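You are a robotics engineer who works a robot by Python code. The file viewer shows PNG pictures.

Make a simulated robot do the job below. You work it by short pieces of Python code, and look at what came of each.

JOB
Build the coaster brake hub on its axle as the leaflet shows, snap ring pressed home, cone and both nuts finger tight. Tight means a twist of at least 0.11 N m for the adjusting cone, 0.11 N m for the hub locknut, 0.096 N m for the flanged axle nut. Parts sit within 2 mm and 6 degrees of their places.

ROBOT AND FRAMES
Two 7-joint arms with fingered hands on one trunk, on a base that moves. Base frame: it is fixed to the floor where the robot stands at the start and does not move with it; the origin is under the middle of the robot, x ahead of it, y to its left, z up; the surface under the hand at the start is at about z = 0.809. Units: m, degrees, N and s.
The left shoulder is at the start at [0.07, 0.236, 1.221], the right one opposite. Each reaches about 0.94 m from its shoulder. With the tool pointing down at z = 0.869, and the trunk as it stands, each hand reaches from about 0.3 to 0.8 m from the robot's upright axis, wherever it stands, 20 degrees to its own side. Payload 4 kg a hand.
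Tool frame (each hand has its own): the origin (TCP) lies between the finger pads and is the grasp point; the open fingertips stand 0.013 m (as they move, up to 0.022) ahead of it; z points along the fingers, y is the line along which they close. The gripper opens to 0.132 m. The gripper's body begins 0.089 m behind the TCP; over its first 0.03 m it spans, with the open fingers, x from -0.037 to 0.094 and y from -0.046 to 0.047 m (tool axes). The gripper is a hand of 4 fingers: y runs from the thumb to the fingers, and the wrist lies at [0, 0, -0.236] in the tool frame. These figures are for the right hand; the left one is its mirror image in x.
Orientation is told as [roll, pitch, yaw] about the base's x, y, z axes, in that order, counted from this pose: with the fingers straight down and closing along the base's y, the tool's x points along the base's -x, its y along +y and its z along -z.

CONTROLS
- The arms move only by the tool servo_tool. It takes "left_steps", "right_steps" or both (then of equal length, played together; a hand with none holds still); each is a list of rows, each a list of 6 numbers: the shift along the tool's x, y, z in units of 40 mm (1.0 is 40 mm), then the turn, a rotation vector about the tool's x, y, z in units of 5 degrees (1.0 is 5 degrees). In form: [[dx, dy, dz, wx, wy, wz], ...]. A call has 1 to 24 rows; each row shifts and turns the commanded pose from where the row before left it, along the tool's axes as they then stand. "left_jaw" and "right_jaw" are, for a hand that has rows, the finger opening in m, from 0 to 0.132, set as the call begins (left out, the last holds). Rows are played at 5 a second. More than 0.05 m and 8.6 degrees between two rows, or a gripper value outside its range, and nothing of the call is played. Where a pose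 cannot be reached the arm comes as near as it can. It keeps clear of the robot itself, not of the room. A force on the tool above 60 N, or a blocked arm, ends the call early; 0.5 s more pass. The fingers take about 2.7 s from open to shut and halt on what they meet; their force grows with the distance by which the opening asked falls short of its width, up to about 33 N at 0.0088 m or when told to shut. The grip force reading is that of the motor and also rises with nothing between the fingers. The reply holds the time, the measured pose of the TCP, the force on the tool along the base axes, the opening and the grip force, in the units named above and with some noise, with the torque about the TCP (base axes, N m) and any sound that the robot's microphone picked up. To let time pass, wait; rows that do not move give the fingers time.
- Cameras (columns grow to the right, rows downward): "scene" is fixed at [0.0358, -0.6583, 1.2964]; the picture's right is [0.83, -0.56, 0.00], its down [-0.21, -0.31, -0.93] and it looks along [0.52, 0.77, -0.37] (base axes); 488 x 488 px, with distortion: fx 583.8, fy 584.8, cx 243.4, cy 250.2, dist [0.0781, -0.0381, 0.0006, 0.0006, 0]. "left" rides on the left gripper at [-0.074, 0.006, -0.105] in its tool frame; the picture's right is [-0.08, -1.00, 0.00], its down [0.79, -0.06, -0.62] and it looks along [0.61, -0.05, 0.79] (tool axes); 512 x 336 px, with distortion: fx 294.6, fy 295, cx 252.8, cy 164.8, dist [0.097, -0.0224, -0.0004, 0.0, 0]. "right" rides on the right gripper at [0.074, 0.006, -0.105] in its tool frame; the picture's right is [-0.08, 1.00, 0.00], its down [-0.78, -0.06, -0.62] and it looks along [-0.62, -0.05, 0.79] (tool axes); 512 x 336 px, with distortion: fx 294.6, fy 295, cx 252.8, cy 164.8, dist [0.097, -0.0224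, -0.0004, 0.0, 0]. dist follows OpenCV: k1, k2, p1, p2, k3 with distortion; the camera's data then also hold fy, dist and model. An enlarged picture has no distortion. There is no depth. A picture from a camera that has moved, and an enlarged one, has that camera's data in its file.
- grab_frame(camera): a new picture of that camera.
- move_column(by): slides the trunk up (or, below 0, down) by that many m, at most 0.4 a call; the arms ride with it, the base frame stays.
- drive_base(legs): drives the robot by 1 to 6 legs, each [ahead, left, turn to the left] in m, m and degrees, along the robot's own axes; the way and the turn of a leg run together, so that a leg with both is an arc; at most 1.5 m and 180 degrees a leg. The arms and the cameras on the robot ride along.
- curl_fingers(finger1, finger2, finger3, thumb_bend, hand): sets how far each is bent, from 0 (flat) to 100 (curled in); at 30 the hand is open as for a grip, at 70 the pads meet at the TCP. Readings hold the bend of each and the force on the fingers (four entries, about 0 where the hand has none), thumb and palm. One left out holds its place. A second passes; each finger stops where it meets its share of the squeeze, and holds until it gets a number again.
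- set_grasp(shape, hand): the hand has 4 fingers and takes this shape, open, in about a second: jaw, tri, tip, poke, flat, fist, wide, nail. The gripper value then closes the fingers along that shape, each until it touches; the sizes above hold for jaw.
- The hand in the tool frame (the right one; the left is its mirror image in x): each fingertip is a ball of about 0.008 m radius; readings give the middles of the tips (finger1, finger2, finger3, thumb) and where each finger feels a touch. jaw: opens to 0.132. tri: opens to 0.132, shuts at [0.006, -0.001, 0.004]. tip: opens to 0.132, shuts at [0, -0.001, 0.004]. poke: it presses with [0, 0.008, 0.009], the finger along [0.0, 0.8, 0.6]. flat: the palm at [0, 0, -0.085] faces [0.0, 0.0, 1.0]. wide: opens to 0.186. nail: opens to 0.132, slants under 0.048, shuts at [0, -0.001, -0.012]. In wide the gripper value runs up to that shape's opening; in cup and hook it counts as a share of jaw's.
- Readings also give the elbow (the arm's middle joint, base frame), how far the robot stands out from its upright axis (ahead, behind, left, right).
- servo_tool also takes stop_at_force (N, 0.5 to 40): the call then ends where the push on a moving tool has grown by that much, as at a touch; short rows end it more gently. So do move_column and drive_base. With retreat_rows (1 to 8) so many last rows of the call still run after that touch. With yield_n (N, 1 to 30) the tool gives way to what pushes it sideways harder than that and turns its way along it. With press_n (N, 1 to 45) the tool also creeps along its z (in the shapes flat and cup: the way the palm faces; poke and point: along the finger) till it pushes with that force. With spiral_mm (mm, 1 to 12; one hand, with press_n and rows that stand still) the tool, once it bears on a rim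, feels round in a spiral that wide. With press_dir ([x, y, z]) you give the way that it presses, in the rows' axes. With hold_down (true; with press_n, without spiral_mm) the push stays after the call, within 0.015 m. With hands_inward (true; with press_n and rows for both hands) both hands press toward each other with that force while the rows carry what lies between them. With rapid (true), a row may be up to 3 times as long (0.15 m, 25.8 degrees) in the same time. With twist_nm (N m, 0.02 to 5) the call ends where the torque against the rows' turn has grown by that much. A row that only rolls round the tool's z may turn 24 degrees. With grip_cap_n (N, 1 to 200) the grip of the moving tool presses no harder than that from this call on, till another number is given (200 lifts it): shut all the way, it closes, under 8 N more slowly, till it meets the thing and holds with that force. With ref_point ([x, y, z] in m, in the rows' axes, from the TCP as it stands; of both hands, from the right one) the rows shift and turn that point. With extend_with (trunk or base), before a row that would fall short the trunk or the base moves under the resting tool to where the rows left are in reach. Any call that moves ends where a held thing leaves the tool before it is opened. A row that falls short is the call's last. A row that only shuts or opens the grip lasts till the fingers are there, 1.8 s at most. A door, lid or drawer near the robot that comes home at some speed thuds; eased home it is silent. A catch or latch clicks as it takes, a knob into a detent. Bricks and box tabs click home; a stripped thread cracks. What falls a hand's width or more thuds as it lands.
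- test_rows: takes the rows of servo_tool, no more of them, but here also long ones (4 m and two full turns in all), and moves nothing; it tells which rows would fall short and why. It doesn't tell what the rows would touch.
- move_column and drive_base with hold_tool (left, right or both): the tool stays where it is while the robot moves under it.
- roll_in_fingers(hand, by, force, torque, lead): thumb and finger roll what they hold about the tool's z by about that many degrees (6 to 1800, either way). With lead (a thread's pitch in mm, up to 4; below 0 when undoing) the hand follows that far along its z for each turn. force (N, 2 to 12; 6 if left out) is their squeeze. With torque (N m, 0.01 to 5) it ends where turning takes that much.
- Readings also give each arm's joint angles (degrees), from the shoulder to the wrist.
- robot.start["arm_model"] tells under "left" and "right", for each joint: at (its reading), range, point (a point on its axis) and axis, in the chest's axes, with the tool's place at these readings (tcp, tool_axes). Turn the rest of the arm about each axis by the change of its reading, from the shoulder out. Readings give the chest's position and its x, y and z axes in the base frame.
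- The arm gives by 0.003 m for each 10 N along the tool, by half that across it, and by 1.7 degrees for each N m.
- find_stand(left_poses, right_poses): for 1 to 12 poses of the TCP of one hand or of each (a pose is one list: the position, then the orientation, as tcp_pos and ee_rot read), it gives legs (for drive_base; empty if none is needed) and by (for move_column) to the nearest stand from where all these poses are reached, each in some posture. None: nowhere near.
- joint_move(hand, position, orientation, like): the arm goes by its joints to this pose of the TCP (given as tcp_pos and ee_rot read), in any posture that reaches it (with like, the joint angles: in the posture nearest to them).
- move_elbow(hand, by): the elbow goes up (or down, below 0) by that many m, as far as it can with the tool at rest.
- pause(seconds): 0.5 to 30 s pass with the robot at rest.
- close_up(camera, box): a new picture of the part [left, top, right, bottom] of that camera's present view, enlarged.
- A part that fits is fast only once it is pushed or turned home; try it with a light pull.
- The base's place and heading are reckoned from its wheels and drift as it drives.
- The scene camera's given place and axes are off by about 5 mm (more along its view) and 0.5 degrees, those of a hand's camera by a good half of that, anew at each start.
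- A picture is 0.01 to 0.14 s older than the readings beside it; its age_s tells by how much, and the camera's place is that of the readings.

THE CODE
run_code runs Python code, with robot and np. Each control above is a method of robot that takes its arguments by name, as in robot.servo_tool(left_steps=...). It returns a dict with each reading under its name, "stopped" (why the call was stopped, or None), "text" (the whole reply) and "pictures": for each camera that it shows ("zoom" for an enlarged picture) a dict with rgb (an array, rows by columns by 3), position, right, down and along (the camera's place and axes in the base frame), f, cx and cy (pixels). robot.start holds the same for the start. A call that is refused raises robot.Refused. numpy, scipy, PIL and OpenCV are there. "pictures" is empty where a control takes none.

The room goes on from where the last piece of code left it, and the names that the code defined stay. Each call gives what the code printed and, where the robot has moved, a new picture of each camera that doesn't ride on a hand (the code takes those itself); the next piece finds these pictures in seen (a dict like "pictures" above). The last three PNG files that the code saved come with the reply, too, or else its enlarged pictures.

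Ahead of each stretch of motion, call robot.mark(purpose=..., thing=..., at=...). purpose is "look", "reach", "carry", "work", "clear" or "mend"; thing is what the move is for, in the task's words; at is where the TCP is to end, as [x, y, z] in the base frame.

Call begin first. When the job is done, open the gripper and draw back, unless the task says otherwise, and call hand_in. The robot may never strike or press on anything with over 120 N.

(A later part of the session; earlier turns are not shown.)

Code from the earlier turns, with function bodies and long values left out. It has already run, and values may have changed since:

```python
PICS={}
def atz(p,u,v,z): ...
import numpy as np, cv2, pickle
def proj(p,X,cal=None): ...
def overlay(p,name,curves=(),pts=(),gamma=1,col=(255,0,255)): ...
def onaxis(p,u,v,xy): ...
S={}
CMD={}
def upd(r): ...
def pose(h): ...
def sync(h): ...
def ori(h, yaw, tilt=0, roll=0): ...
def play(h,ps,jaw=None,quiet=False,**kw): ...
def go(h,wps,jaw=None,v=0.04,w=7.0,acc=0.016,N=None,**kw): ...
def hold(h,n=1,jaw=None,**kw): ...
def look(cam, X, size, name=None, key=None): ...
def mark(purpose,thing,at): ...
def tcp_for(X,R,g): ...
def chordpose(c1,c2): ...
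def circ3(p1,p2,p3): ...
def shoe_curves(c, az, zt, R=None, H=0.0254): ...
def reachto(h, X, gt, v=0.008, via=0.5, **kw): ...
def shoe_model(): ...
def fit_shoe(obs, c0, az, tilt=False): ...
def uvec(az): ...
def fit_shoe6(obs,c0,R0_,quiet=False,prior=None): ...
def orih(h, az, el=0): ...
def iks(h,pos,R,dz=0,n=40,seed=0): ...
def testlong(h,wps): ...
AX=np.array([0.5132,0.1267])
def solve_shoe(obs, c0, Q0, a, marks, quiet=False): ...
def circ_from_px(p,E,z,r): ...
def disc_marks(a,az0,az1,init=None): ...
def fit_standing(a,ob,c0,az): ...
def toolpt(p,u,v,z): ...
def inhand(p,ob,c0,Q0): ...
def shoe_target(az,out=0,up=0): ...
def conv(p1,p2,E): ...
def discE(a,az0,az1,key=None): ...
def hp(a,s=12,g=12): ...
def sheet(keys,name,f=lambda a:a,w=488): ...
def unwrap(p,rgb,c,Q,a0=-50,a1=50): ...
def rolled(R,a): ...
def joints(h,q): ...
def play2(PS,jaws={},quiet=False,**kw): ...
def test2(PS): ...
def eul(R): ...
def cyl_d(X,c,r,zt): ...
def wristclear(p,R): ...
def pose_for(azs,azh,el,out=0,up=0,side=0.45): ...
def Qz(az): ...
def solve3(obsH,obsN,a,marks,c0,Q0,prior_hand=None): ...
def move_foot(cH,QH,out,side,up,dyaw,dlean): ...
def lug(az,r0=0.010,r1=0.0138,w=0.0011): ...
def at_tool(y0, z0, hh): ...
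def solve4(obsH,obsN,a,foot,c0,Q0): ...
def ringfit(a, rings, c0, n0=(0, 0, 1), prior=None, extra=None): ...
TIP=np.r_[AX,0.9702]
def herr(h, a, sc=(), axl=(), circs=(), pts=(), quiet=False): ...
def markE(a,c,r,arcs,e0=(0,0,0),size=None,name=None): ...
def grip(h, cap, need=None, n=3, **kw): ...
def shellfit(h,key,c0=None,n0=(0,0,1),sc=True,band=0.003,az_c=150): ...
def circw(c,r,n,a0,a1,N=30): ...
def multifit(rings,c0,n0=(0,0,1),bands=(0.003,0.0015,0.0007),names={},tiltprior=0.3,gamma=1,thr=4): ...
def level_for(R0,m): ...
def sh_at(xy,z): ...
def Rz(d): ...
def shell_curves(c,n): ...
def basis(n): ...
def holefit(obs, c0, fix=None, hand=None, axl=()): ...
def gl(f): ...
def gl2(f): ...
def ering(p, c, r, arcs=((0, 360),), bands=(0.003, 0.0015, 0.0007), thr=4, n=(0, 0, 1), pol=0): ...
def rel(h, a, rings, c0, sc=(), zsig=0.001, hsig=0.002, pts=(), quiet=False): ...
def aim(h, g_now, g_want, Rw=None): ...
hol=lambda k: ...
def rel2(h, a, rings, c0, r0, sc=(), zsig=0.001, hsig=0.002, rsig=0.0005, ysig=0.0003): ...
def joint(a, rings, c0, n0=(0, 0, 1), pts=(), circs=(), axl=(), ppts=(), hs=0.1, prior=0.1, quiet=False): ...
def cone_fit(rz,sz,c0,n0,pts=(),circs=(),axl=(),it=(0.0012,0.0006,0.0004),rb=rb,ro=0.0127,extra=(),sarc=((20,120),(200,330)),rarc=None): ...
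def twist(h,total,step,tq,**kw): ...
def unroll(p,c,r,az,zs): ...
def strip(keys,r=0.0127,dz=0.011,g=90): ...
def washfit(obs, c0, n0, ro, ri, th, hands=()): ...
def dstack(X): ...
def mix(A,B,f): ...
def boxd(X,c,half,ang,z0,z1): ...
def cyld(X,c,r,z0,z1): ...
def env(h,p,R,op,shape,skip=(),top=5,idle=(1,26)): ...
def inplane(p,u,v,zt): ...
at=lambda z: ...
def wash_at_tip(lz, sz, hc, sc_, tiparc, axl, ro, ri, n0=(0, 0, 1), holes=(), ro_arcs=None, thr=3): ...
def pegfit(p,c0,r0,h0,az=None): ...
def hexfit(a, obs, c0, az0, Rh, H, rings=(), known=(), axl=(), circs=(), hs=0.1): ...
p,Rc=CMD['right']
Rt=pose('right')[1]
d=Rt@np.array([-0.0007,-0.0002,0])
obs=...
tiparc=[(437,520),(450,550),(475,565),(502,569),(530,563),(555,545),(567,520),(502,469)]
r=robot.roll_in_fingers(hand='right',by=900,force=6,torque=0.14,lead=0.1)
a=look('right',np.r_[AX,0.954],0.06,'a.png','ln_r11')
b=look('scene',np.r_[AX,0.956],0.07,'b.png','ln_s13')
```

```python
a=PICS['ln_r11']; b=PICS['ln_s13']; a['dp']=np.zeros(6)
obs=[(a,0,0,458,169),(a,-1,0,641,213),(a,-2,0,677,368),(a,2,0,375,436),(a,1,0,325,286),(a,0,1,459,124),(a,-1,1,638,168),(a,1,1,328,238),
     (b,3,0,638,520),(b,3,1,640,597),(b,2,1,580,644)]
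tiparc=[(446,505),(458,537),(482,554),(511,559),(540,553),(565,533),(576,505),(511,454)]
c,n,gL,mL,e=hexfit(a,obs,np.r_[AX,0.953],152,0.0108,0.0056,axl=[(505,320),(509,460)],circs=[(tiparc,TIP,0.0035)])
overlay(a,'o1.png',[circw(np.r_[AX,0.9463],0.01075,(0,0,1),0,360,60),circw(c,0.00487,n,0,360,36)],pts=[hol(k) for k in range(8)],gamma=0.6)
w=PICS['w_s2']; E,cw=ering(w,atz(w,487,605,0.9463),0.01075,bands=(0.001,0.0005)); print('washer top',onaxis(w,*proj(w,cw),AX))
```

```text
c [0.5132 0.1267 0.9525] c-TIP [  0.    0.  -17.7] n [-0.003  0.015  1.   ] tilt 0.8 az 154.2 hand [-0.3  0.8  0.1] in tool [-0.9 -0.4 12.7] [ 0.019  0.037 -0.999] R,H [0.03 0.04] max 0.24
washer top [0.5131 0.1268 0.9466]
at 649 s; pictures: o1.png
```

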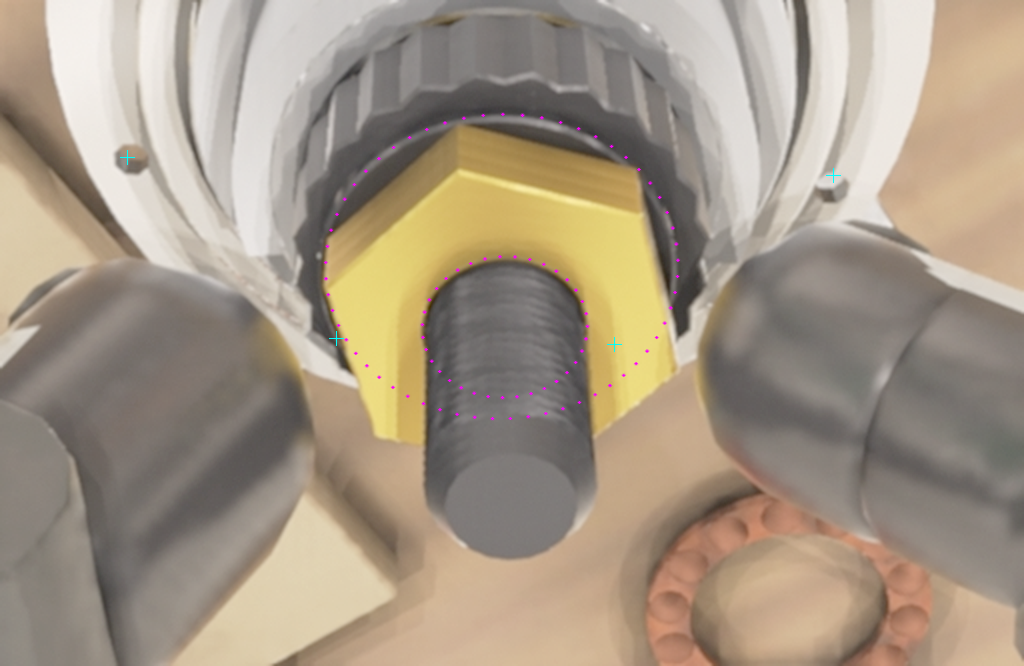

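```python
R94=ori('right',94)
pt=tcp_for(np.r_[AX,0.9525],R94,[0,-0.001,0.0052])-np.array([-0.0003,0.0006,0])
print(pt)
p,Rc=CMD['right']
ps=[]
for i in range(1,8):
    f=i/7; s=f*f*(3-2*f)*0.5+f*0.5
    ps.append((p+(pt-p)*s,ori('right',-35+129*s)))
# level the hand in the first row, then roll only
ps=[(p,ori('right',-33))]+ps
try:
    r=play('right',ps,jaw=0.030)
except robot.Refused as ex:
    print(ex)
    r=go('right',[(pt,R94)],jaw=0.030,w=8)
a=look('right',np.r_[AX,0.954],0.06,'a.png','ln_r12')
b=look('scene',np.r_[AX,0.956],0.07,'b.png','ln_s14')
```

```text
[0.5125 0.126  0.9577]
t=650.6 right pos [0.513, 0.1256, 0.9581] rot [0.0, 0.3, 93.9] F [0.8, -0.1, -0.4] M [0.03, 0.02, -0.01] open 0.0297 grip 0.1 ff [0.1, 0.0, 0.0, 0.0, 0.1, 0.0] stopped None
   tips [[0.0231, 0.1033, -0.0118], [0.0, 0.0231, 0.0044], [-0.023, 0.1026, -0.0116], [-0.0002, -0.0235, 0.0026]] bend [1.0, 61.0, 1.0, 61.0] q [120.2, -15.0, -123.4, 78.0, -54.3, 36.4, 2.2]
   meas-cmd mm [ 0.5 -0.4  0.4] deg [-0.3  -0.02 -0.1 ]
    ["right joints allow a turn about the tool's z of: [180.0, -60.0]"]
at 651 s; pictures: scene, a.png, b.png
```

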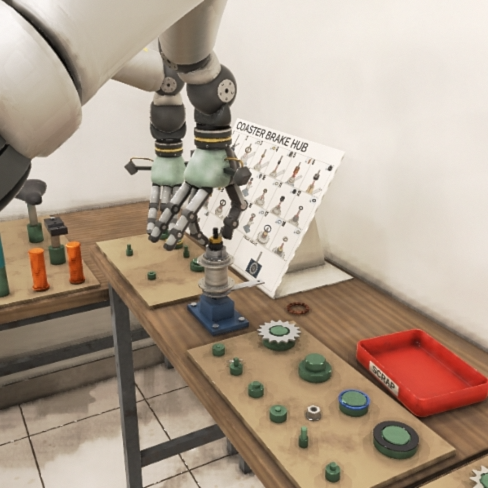

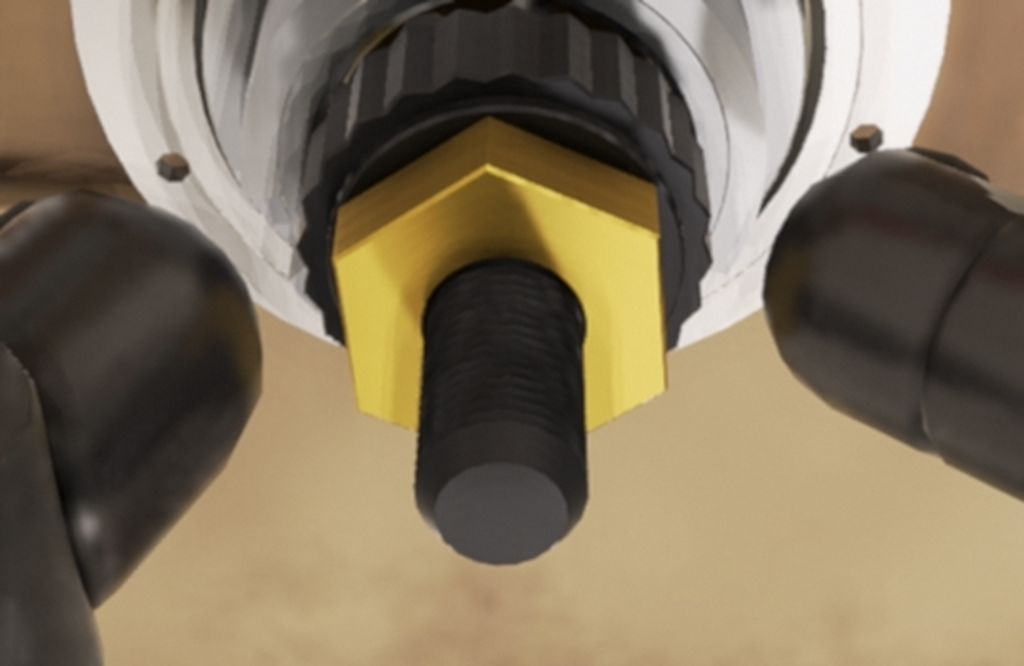

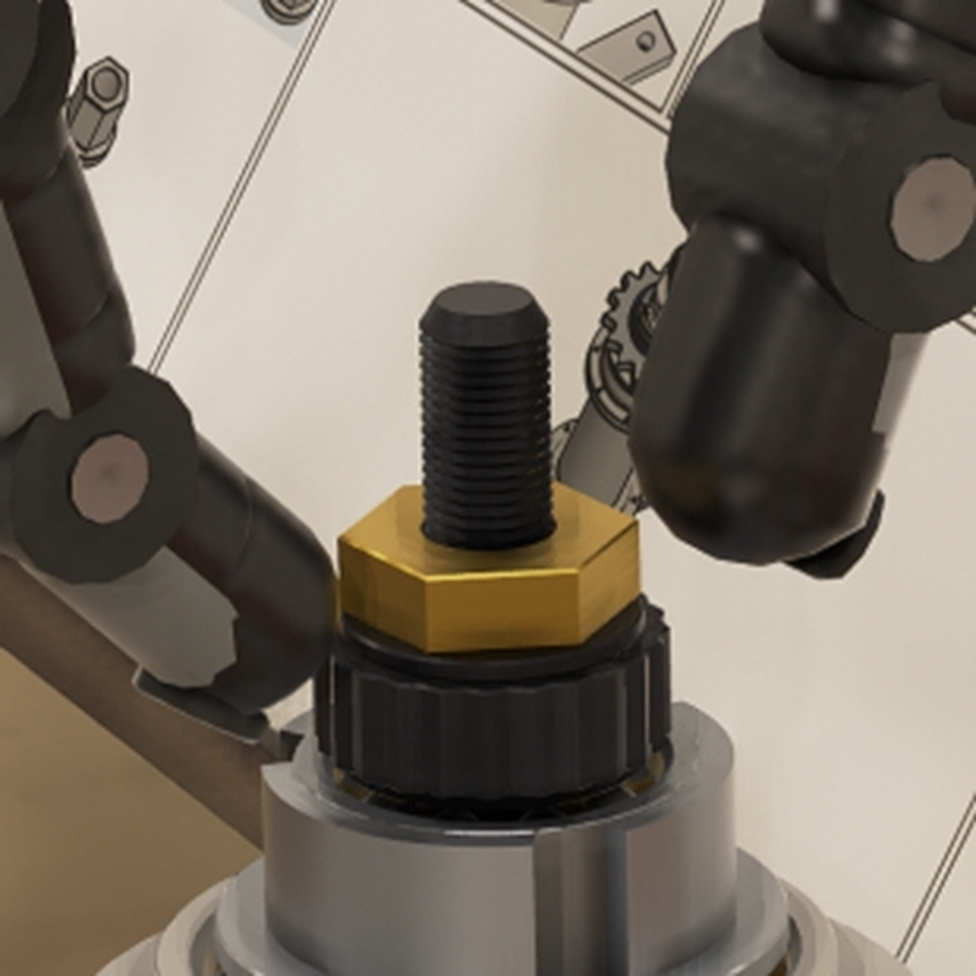

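```python
a=PICS['ln_r12']; b=PICS['ln_s14']; a['dp']=np.zeros(6)
obs=[(a,0,0,488,164),(a,-1,0,659,236),(a,-2,0,667,389),(a,2,0,358,409),(a,1,0,333,259),(a,0,1,490,116),(a,-1,1,657,186),(a,1,1,338,207),
     (b,0,0,578,568),(b,-1,0,427,577),(b,1,0,638,520),(b,-2,0,339,537),(b,3,0,402,486),(b,0,1,580,644),(b,-1,1,428,654),(b,1,1,640,597),(b,-2,1,341,613)]
tiparc=[(434,512),(447,545),(472,561),(501,565),(530,559),(555,540),(567,513),(501,463)]
c,n,gL,mL,e=hexfit(a,obs,np.r_[AX,0.9525],274,0.0108,0.0056,axl=[(503,320),(501,470)],circs=[(tiparc,TIP,0.0035)])
overlay(b,'o2.png',[circw(np.r_[AX,0.9466],0.01075,(0,0,1),0,360,60),circw(np.r_[AX,0.9449],0.01075,(0,0,1),150,330,30)],gamma=0.55)
```

```text
c [0.5131 0.1265 0.9528] c-TIP [ -0.1  -0.2 -17.4] n [0.002 0.006 1.   ] tilt 0.4 az 274.3 hand [-0.6 -0.1 -0.5] in tool [-0.9 -0.7  4.8] [-0.001 -0.003 -1.   ] R,H [0.07 0.16] max 0.18
at 651 s; pictures: o2.png
```

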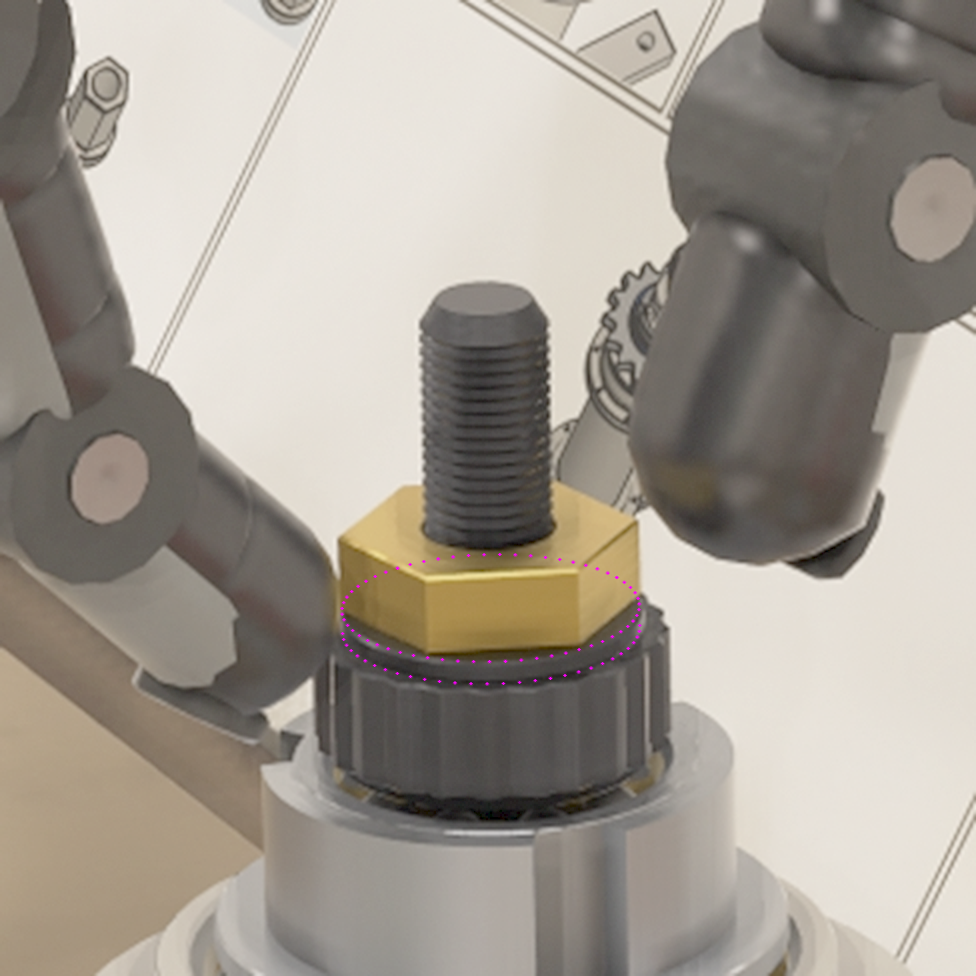

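```python
p,Rc=CMD['right']; Rt=pose('right')[1]
d=Rt@np.array([-0.0007,0,0]); d[2]=-0.0005
r=play('right',[(p+d,Rc)],quiet=True)
print(grip('right',12,n=2))
b=look('scene',np.r_[AX,0.956],0.07,'b.png','ln_s15')
a=look('right',np.r_[AX,0.954],0.06,'a.png','ln_r13')
```

```text
t=652.6 right pos [0.5116, 0.125, 0.9626] rot [-0.3, 0.0, 93.6] F [-1.9, -0.1, 7.5] M [0.0, 0.08, -0.01] open 0.0135 grip 9.8 ff [0.0, 14.3, 0.1, 0.0, 10.3, 0.1] stopped None
   tips [[0.0228, 0.0904, -0.0024], [-0.0001, 0.0104, 0.0029], [-0.0229, 0.091, -0.0019], [-0.0002, -0.0133, 0.002]] bend [14.0, 70.0, 14.0, 66.0] q [120.4, -15.1, -123.1, 77.8, -54.4, 36.6, 2.4]
   meas-cmd mm [-0.9 -1.7  5.4] deg [ 0.02 -0.3  -0.4 ]
    ["right joints allow a turn about the tool's z of: [180.0, -60.0]"]
touch [None, [-0.0004, 0.0081, 0.0111], None, [0.0, -0.0086, 0.0055]]
True
at 653 s; pictures: scene, b.png, a.png
```

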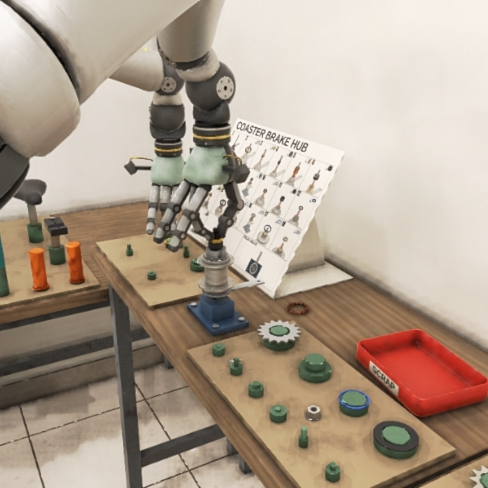

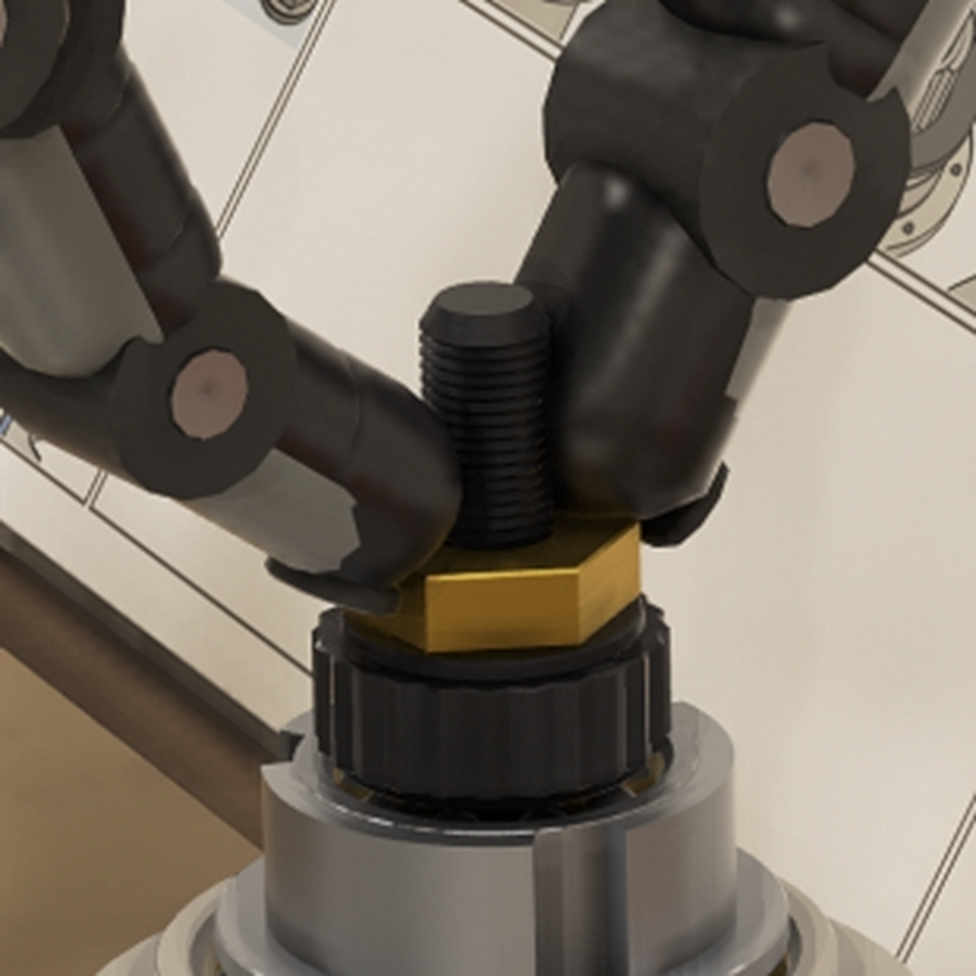

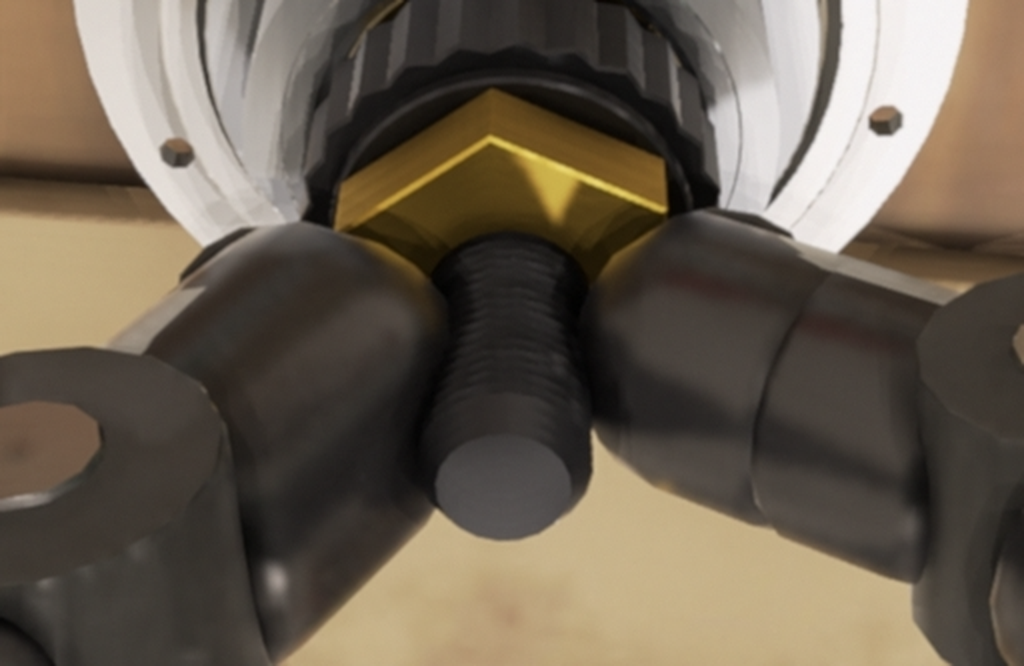

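```python
mark('mend','hub locknut',np.r_[AX,0.9462])
r=robot.set_grasp(shape='nail',hand='right'); upd(r); print(S['right_tcp_pos'],CMD['right'][0])
p,Rc=CMD['right']
cur=pose('right')[0]; off=cur-p; print(off)
if abs(off[2])>0.0025: sync('right'); p,Rc=CMD['right']
pt=tcp_for(np.r_[AX,0.9526],R94,[0.0003,-0.0015,-0.0068])+np.array([0.0003,0.0003,0])
r=play('right',[(p+(pt-p)*f,R94) for f in (0.2,0.45,0.7,0.9,1,1,1,1,1,1,1)],jaw=0.026,grip_cap_n=12)
b=look('scene',np.r_[AX,0.956],0.07,'b.png','ln_s16')
a=look('right',np.r_[AX,0.954],0.06,'a.png','ln_r14')
```

```text
[0.5128, 0.1261, 0.9575] [0.5125 0.1267 0.9572]
[ 0.0003 -0.0006  0.0003]
t=656.2 right pos [0.5124, 0.1267, 0.9465] rot [-0.2, 0.1, 93.6] F [-0.2, -0.8, 0.3] M [0.02, -0.03, 0.01] open 0.0268 grip 0.1 ff [0.0, 0.0, 0.1, 0.1, 0.0, 0.0] stopped None
   tips [[0.0228, 0.1027, -0.0119], [-0.0005, 0.0203, -0.0103], [-0.0227, 0.1019, -0.0126], [0.0002, -0.0234, -0.0117]] bend [0.0, 68.0, 0.0, 50.0] q [118.9, -15.5, -123.7, 77.6, -54.0, 35.3, 2.7]
   meas-cmd mm [ 0.4 -0.5  0.7] deg [-0.09 -0.21 -0.4 ]
    ["right joints allow a turn about the tool's z of: [180.0, -50.0]"]
at 656 s; pictures: scene, b.png, a.png
```

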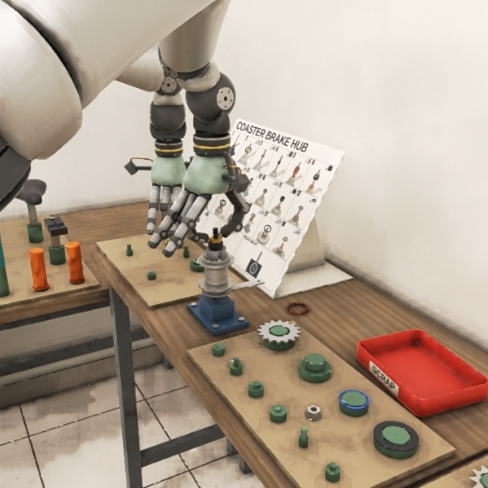

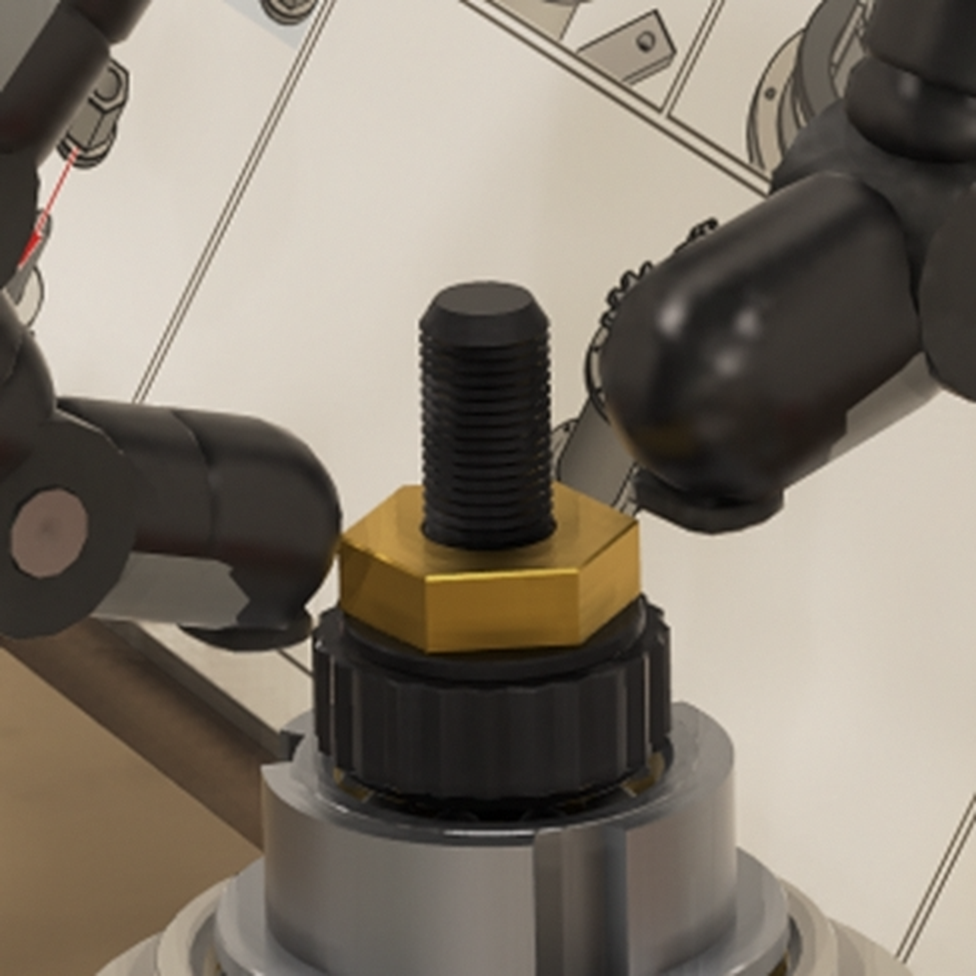

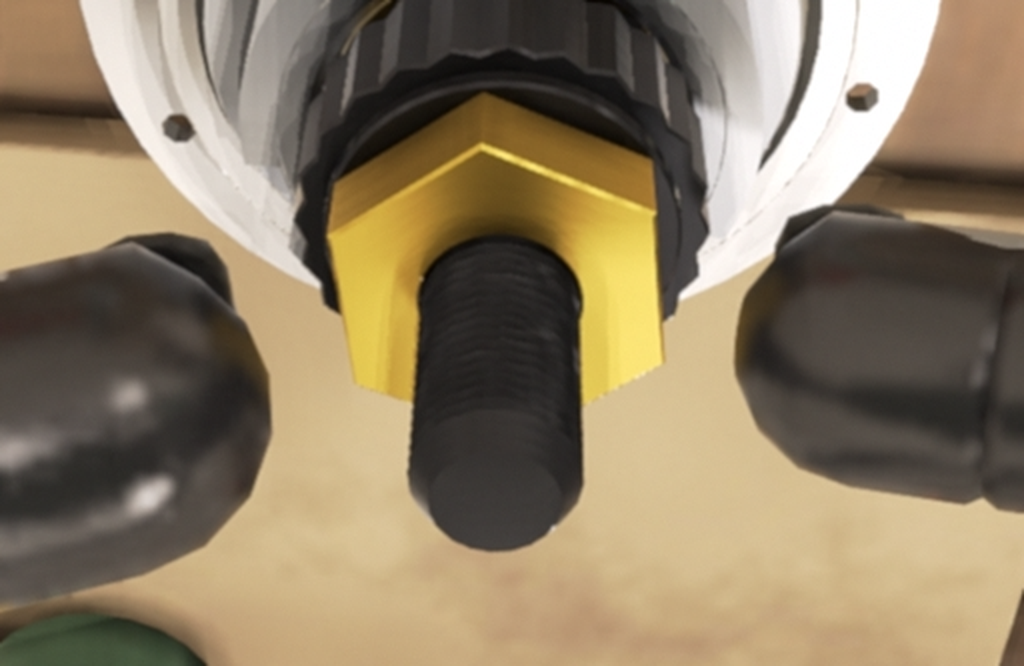

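```python
mark('work','hub locknut',np.r_[AX,0.9455])
p,Rc=CMD['right']
r=play('right',[(p+[0,0,-0.001],Rc)],quiet=True)
print(grip('right',5,n=2))
r=hold('right',3,press_n=4,jaw=0.0,grip_cap_n=12); print(r.get('right_touch'), r.get('right_mean force'))
b=look('scene',np.r_[AX,0.956],0.07,'b.png','ln_s17')
a=look('right',np.r_[AX,0.954],0.06,'a.png','ln_r15')
```

```text
t=658.2 right pos [0.5118, 0.126, 0.9462] rot [-0.2, 0.1, 93.6] F [-2.1, 0.1, 1.3] M [0.02, -0.03, -0.02] open 0.0133 grip 5.5 ff [0.0, 4.4, 0.1, 0.0, 3.0, 0.0] stopped None
   tips [[0.0226, 0.089, -0.0015], [-0.0003, 0.0129, -0.0114], [-0.0231, 0.0902, -0.0024], [0.0008, -0.0183, -0.0126]] bend [13.0, 72.0, 13.0, 54.0] q [118.8, -15.4, -123.7, 77.7, -54.0, 35.2, 2.7]
   meas-cmd mm [-0.2 -1.2  1.4] deg [-0.09 -0.21 -0.4 ]
    ["right joints allow a turn about the tool's z of: [180.0, -60.0]"]
touch [None, [-0.0013, 0.008, -0.0059], None, [0.0015, -0.0113, -0.006]]
True
t=659.0 right pos [0.5118, 0.126, 0.946] rot [-0.2, 0.1, 93.6] F [-2.2, 1.4, 4.5] M [0.0, -0.01, 0.0] open 0.0133 grip 5.1 ff [0.0, 5.6, 0.0, 0.0, 4.7, 0.1] stopped None
   tips [[0.022, 0.0942, -0.0039], [-0.0003, 0.0129, -0.0114], [-0.024, 0.0945, -0.0048], [0.0008, -0.0183, -0.0126]] bend [9.0, 72.0, 9.0, 54.0] q [118.8, -15.4, -123.7, 77.8, -53.9, 35.1, 2.7]
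   meas-cmd mm [0. 0. 0.] deg [0. 0. 0.]
    ["right joints allow a turn about the tool's z of: [180.0, -50.0]"]
[None, [-0.0011, 0.0079, -0.0057], None, [0.0005, -0.0106, -0.0069]] [-0.62, 0.32, 2.98]
at 659 s; pictures: scene, b.png, a.png
```

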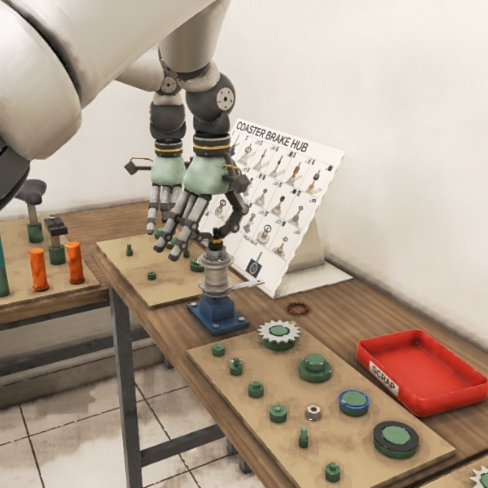

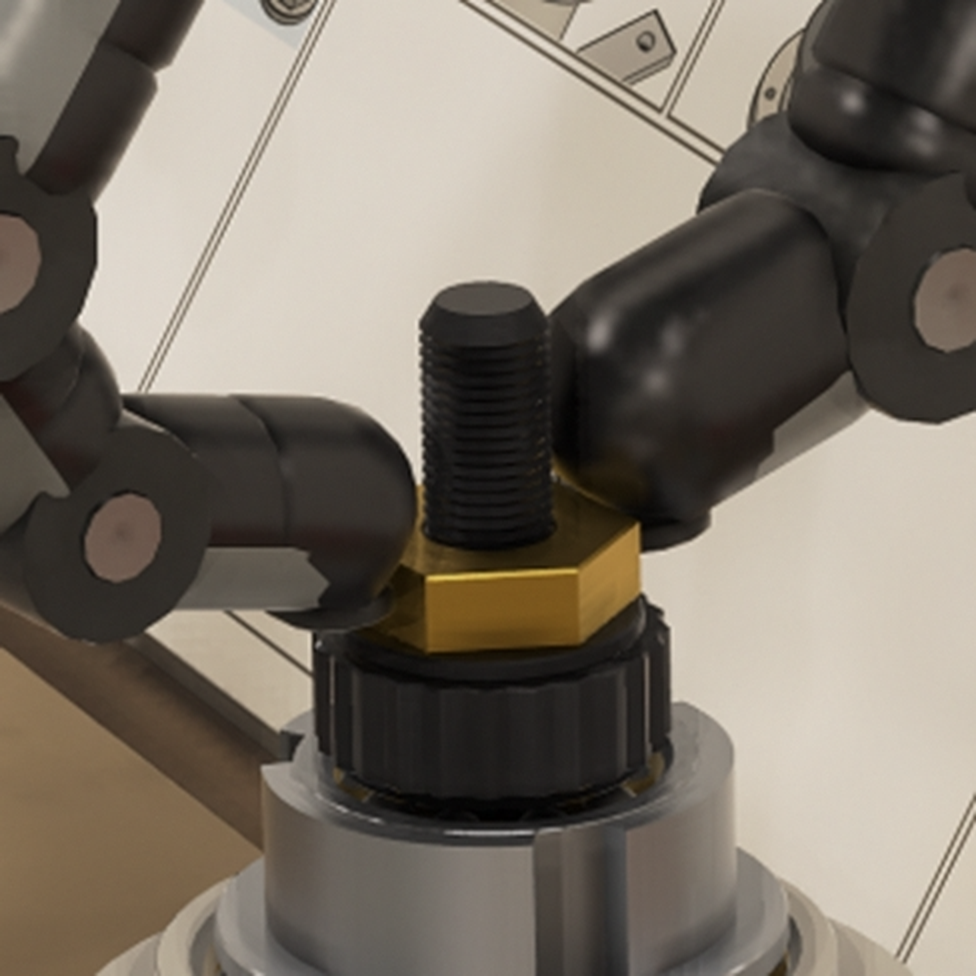

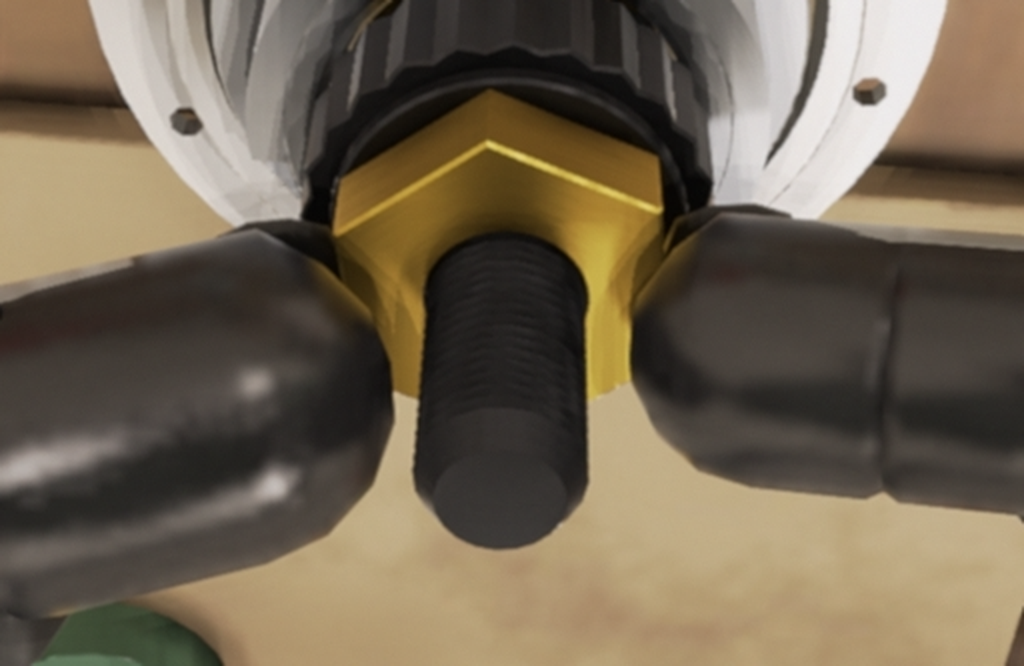

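```python
r=hold('right',4,press_n=4,jaw=0.0,grip_cap_n=15); print(r.get('right_touch'), r.get('right_mean force'))
```

```text
t=660.1 right pos [0.5118, 0.126, 0.9461] rot [-0.2, 0.1, 93.6] F [-1.4, 1.9, 3.4] M [0.03, 0.02, -0.02] open 0.0133 grip 4.9 ff [0.0, 5.6, 0.1, 0.0, 4.7, 0.1] stopped None
   tips [[0.0231, 0.0975, -0.0072], [-0.0003, 0.0129, -0.0114], [-0.0229, 0.0968, -0.0066], [0.0008, -0.0183, -0.0126]] bend [7.0, 72.0, 7.0, 54.0] q [118.8, -15.4, -123.7, 77.8, -53.9, 35.1, 2.7]
   meas-cmd mm [0. 0. 0.] deg [0. 0. 0.]
    ["right joints allow a turn about the tool's z of: [180.0, -50.0]"]
[None, [-0.0001, 0.0081, -0.006], None, [0.0008, -0.0111, -0.0061]] [-1.1, 0.96, 4.15]
at 660 s; pictures: scene
```

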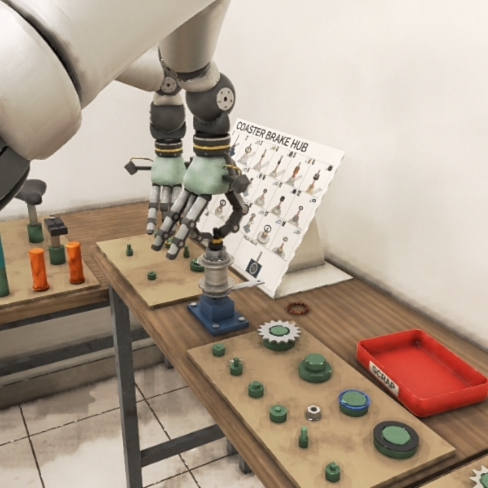

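```python
def turn_about(h,g,total,step,**kw):
    p,Rc=CMD[h]; X=p+Rc@np.array(g); k=int(round(abs(total)/step)); sg=np.sign(total); ps=[]
    for i in range(k):
        Rn=Rc@Rz(sg*step*(i+1)); ps.append((X-Rn@np.array(g),Rn))
    return play(h,ps,**kw)
r=turn_about('right',[0,-0.0013,0],96,6,twist_nm=0.15,press_n=4); print(r.get('right_touch'))
b=look('scene',np.r_[AX,0.956],0.07,'b.png','ln_s18')
a=look('right',np.r_[AX,0.954],0.06,'a.png','ln_r16')
```

```text
t=662.4 right pos [0.5122, 0.1269, 0.9474] rot [0.0, -0.3, 63.0] F [0.7, 1.3, 0.5] M [-0.01, -0.01, 0.0] open 0.0133 grip 15.2 ff [0.1, 14.6, 0.1, 0.0, 13.3, 0.0] stopped stopped in row 6 (right hand): the torque grew by the amount asked; the commanded pose is now the measured one
   tips [[0.023, 0.0797, 0.0044], [0.0001, 0.014, -0.0113], [-0.024, 0.079, 0.0045], [0.0001, -0.0189, -0.0112]] bend [25.0, 72.0, 25.0, 54.0] q [114.6, -13.4, -117.6, 75.9, -62.3, 30.7, 28.1]
   meas-cmd mm [0. 0. 0.] deg [0. 0. 0.]
    ["right joints allow a turn about the tool's z of: [150.0, -90.0]", 'stopped in row 6 (right hand): the torque grew by the amount asked; the commanded pose is now the measured one']
[None, [0.0002, 0.0092, -0.0049], None, [0.002, -0.013, -0.0034]]
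at 662 s; pictures: scene, b.png, a.png
```

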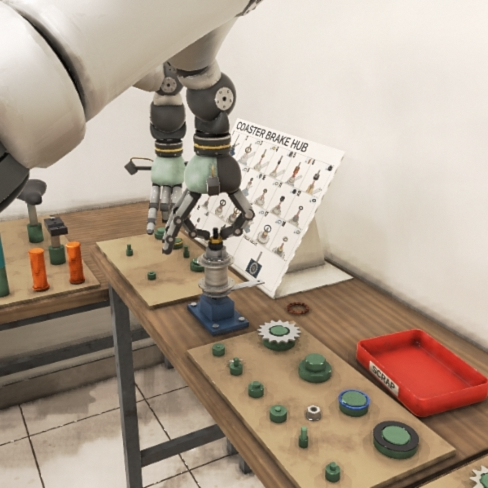

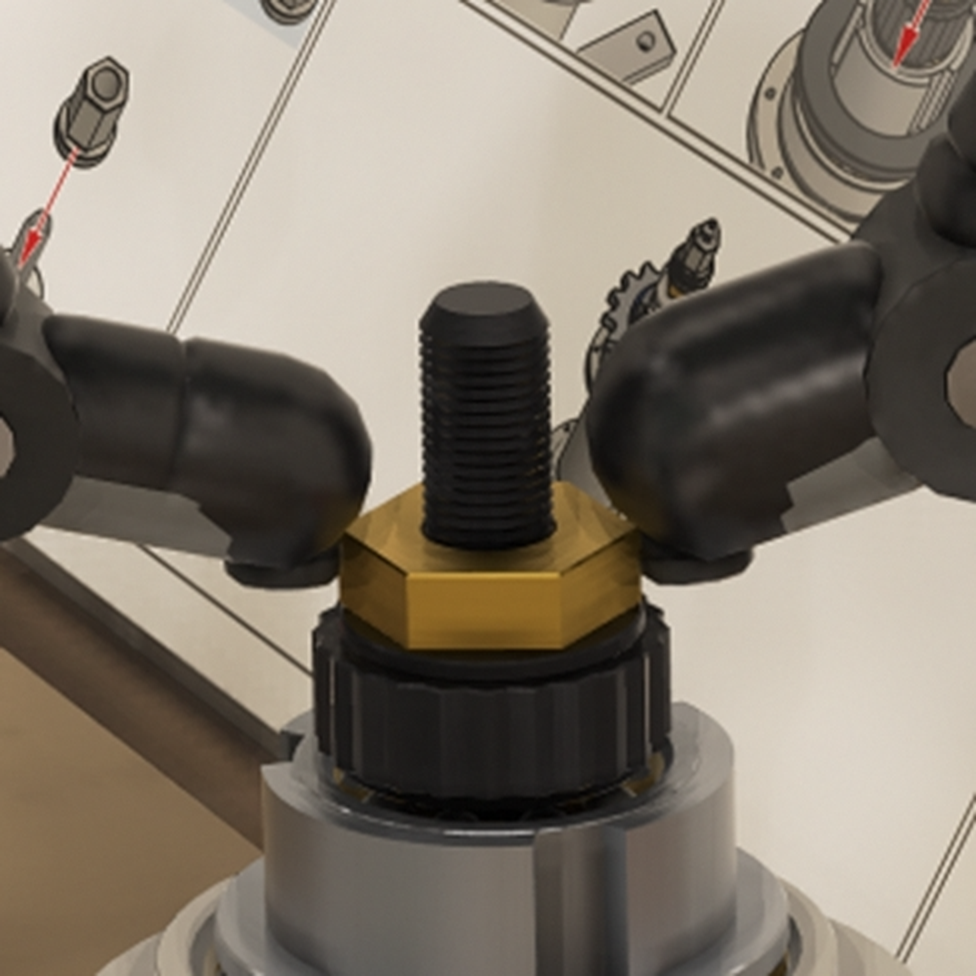

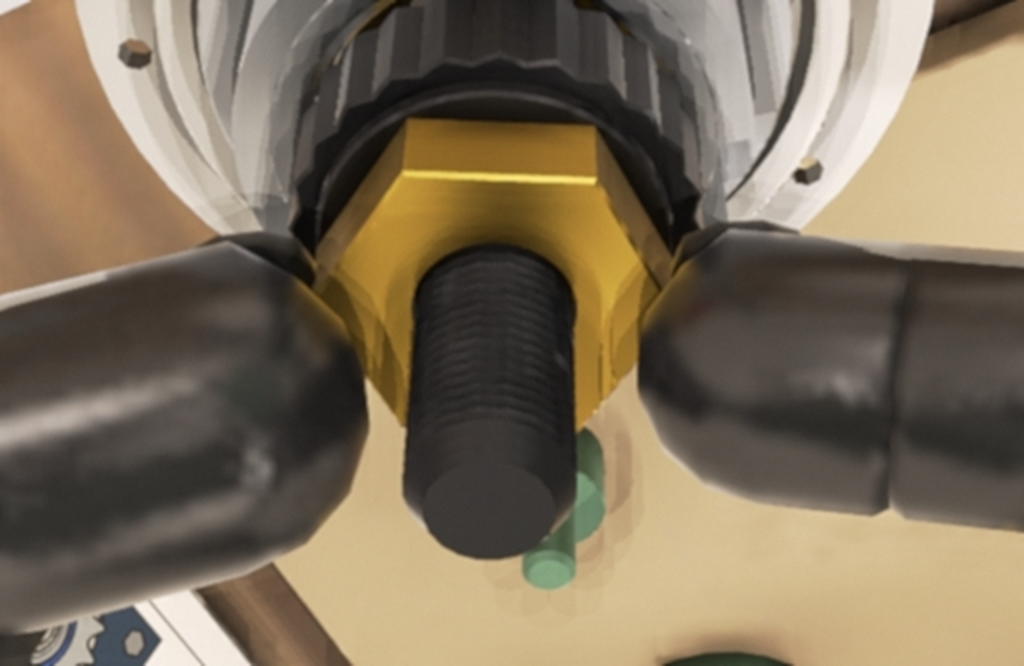

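```python
a=PICS['ln_r16']; b=PICS['ln_s18']
obs=[(a,0,0,403,174),(a,-1,0,597,181),(a,0,1,406,118),(a,-1,1,595,125),
     (b,0,0,560,572),(b,-1,0,408,572),(b,1,0,640,528),(b,-2,0,338,530),(b,0,1,562,649),(b,-1,1,409,649)]
tiparc=[(424,512),(436,540),(460,554),(490,558),(520,552),(543,536),(555,512)]
c,n,gL,mL,e=hexfit(a,obs,np.r_[AX,0.9525],267,0.0108,0.0056,axl=[(494,320),(490,470)],circs=[(tiparc,TIP,0.0035)])
r=hold('right',2,jaw=0.020)
p,Rc=CMD['right']; g0=np.array([gL[0],gL[1],0]); X=p+Rc@g0
Rn=ori('right',87); pt=X-Rn@np.array([0.0,-0.0016,0])+[0,0,-0.0014]
r=go('right',[(pt,Rn)],w=7)
print(grip('right',15,n=3))
b=look('scene',np.r_[AX,0.956],0.07,'b.png','ln_s19')
a=look('right',np.r_[AX,0.954],0.06,'a.png','ln_r17')
```

```text
c [0.5131 0.1265 0.9527] c-TIP [ -0.1  -0.2 -17.5] n [0.013 0.023 1.   ] tilt 1.5 az 266.1 hand [-0.5  1.3 -0.2] in tool [ 0.8 -2.  -5.5] [-0.032 -0.001 -0.999] R,H [0.11 0.12] max 0.13
t=663.9 right pos [0.5123, 0.1269, 0.9471] rot [0.1, -0.3, 62.9] F [-0.6, -0.2, 0.2] M [0.0, 0.01, 0.03] open 0.0199 grip 0.0 ff [0.1, 0.0, 0.0, 0.0, 0.0, 0.1] stopped None
   tips [[0.0226, 0.0964, -0.0074], [0.0, 0.0184, -0.0111], [-0.0232, 0.0976, -0.0066], [0.0004, -0.0206, -0.0116]] bend [7.0, 70.0, 7.0, 53.0] q [114.5, -13.5, -117.6, 75.8, -62.3, 30.7, 28.2]
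   meas-cmd mm [ 0.1  0.  -0.3] deg [ 0.05  0.09 -0.1 ]
    ["right joints allow a turn about the tool's z of: [150.0, -90.0]"]
t=665.5 right pos [0.5113, 0.1257, 0.9445] rot [0.0, -0.4, 87.1] F [1.0, 0.6, 0.3] M [0.02, -0.01, 0.0] open 0.0197 grip 0.2 ff [0.1, 0.0, 0.0, 0.0, 0.0, 0.1] stopped None
   tips [[0.0236, 0.1026, -0.0122], [0.0, 0.0184, -0.0111], [-0.0226, 0.1039, -0.0115], [0.0004, -0.0206, -0.0116]] bend [1.0, 70.0, 1.0, 53.0] q [117.1, -14.2, -121.4, 77.4, -56.9, 33.3, 7.1]
   meas-cmd mm [-0.7  0.4 -1.5] deg [ 0.4  -0.02  0.1 ]
    ["right joints allow a turn about the tool's z of: [180.0, -70.0]"]
t=667.0 right pos [0.5112, 0.1256, 0.945] rot [-0.1, -0.4, 87.0] F [0.6, -0.5, 1.0] M [0.02, 0.0, -0.04] open 0.0139 grip 5.4 ff [0.0, 4.4, 0.0, 0.0, 4.6, 0.1] stopped None
   tips [[0.0233, 0.0955, -0.0062], [-0.0005, 0.0146, -0.0102], [-0.0231, 0.0949, -0.0061], [0.0, -0.0167, -0.0136]] bend [9.0, 72.0, 9.0, 55.0] q [117.1, -14.2, -121.4, 77.4, -57.0, 33.3, 7.2]
   meas-cmd mm [-0.8  0.3 -1. ] deg [ 0.39 -0.12 -0.  ]
    ["right joints allow a turn about the tool's z of: [180.0, -70.0]"]
t=667.7 right pos [0.5112, 0.1256, 0.945] rot [-0.1, -0.4, 87.0] F [-0.2, -0.1, 2.3] M [0.03, 0.0, 0.01] open 0.0139 grip 5.0 ff [0.1, 4.4, 0.1, 0.0, 4.9, 0.0] stopped None
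   tips [[0.0228, 0.0927, -0.0045], [-0.0005, 0.0146, -0.0102], [-0.0219, 0.0925, -0.0035], [0.0, -0.0167, -0.0136]] bend [10.0, 72.0, 10.0, 55.0] q [117.1, -14.2, -121.4, 77.4, -57.0, 33.3, 7.2]
   meas-cmd mm [-0.8  0.3 -1. ] deg [ 0.39 -0.12 -0.  ]
    ["right joints allow a turn about the tool's z of: [180.0, -70.0]"]
t=668.4 right pos [0.5112, 0.1256, 0.945] rot [-0.1, -0.4, 87.0] F [-0.3, 0.3, 1.7] M [0.03, 0.01, -0.02] open 0.0139 grip 5.6 ff [0.0, 4.2, 0.0, 0.0, 4.9, 0.1] stopped None
   tips [[0.0228, 0.0927, -0.0045], [-0.0005, 0.0146, -0.0102], [-0.0219, 0.0925, -0.0035], [0.0, -0.0167, -0.0136]] bend [10.0, 72.0, 10.0, 55.0] q [117.1, -14.2, -121.4, 77.4, -57.0, 33.3, 7.2]
   meas-cmd mm [-0.8  0.3 -1. ] deg [ 0.39 -0.12 -0.  ]
    ["right joints allow a turn about the tool's z of: [180.0, -70.0]"]
t=669.1 right pos [0.5112, 0.1256, 0.945] rot [-0.1, -0.4, 87.0] F [0.7, 0.8, 1.3] M [-0.01, -0.01, -0.02] open 0.0139 grip 4.6 ff [0.0, 4.3, 0.0, 0.0, 4.9, 0.1] stopped None
   tips [[0.0228, 0.0927, -0.0045], [-0.0005, 0.0146, -0.0102], [-0.0219, 0.0925, -0.0035], [0.0, -0.0167, -0.0136]] bend [10.0, 72.0, 10.0, 55.0] q [117.1, -14.2, -121.4, 77.4, -57.0, 33.3, 7.2]
   meas-cmd mm [-0.8  0.3 -1. ] deg [ 0.39 -0.12 -0.  ]
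    ["right joints allow a turn about the tool's z of: [180.0, -70.0]"]
touch [None, [0.0023, 0.0075, -0.0056], None, [-0.0009, -0.011, -0.0061]]
False
Traceback (most recent call last):
  File "code330", line 11, in <module>
    b=look('scene',np.r_[AX,0.956],0.07,'b.png','ln_s19')
TypeError: 'numpy.ndarray' object is not callable
at 669 s; pictures: scene
```

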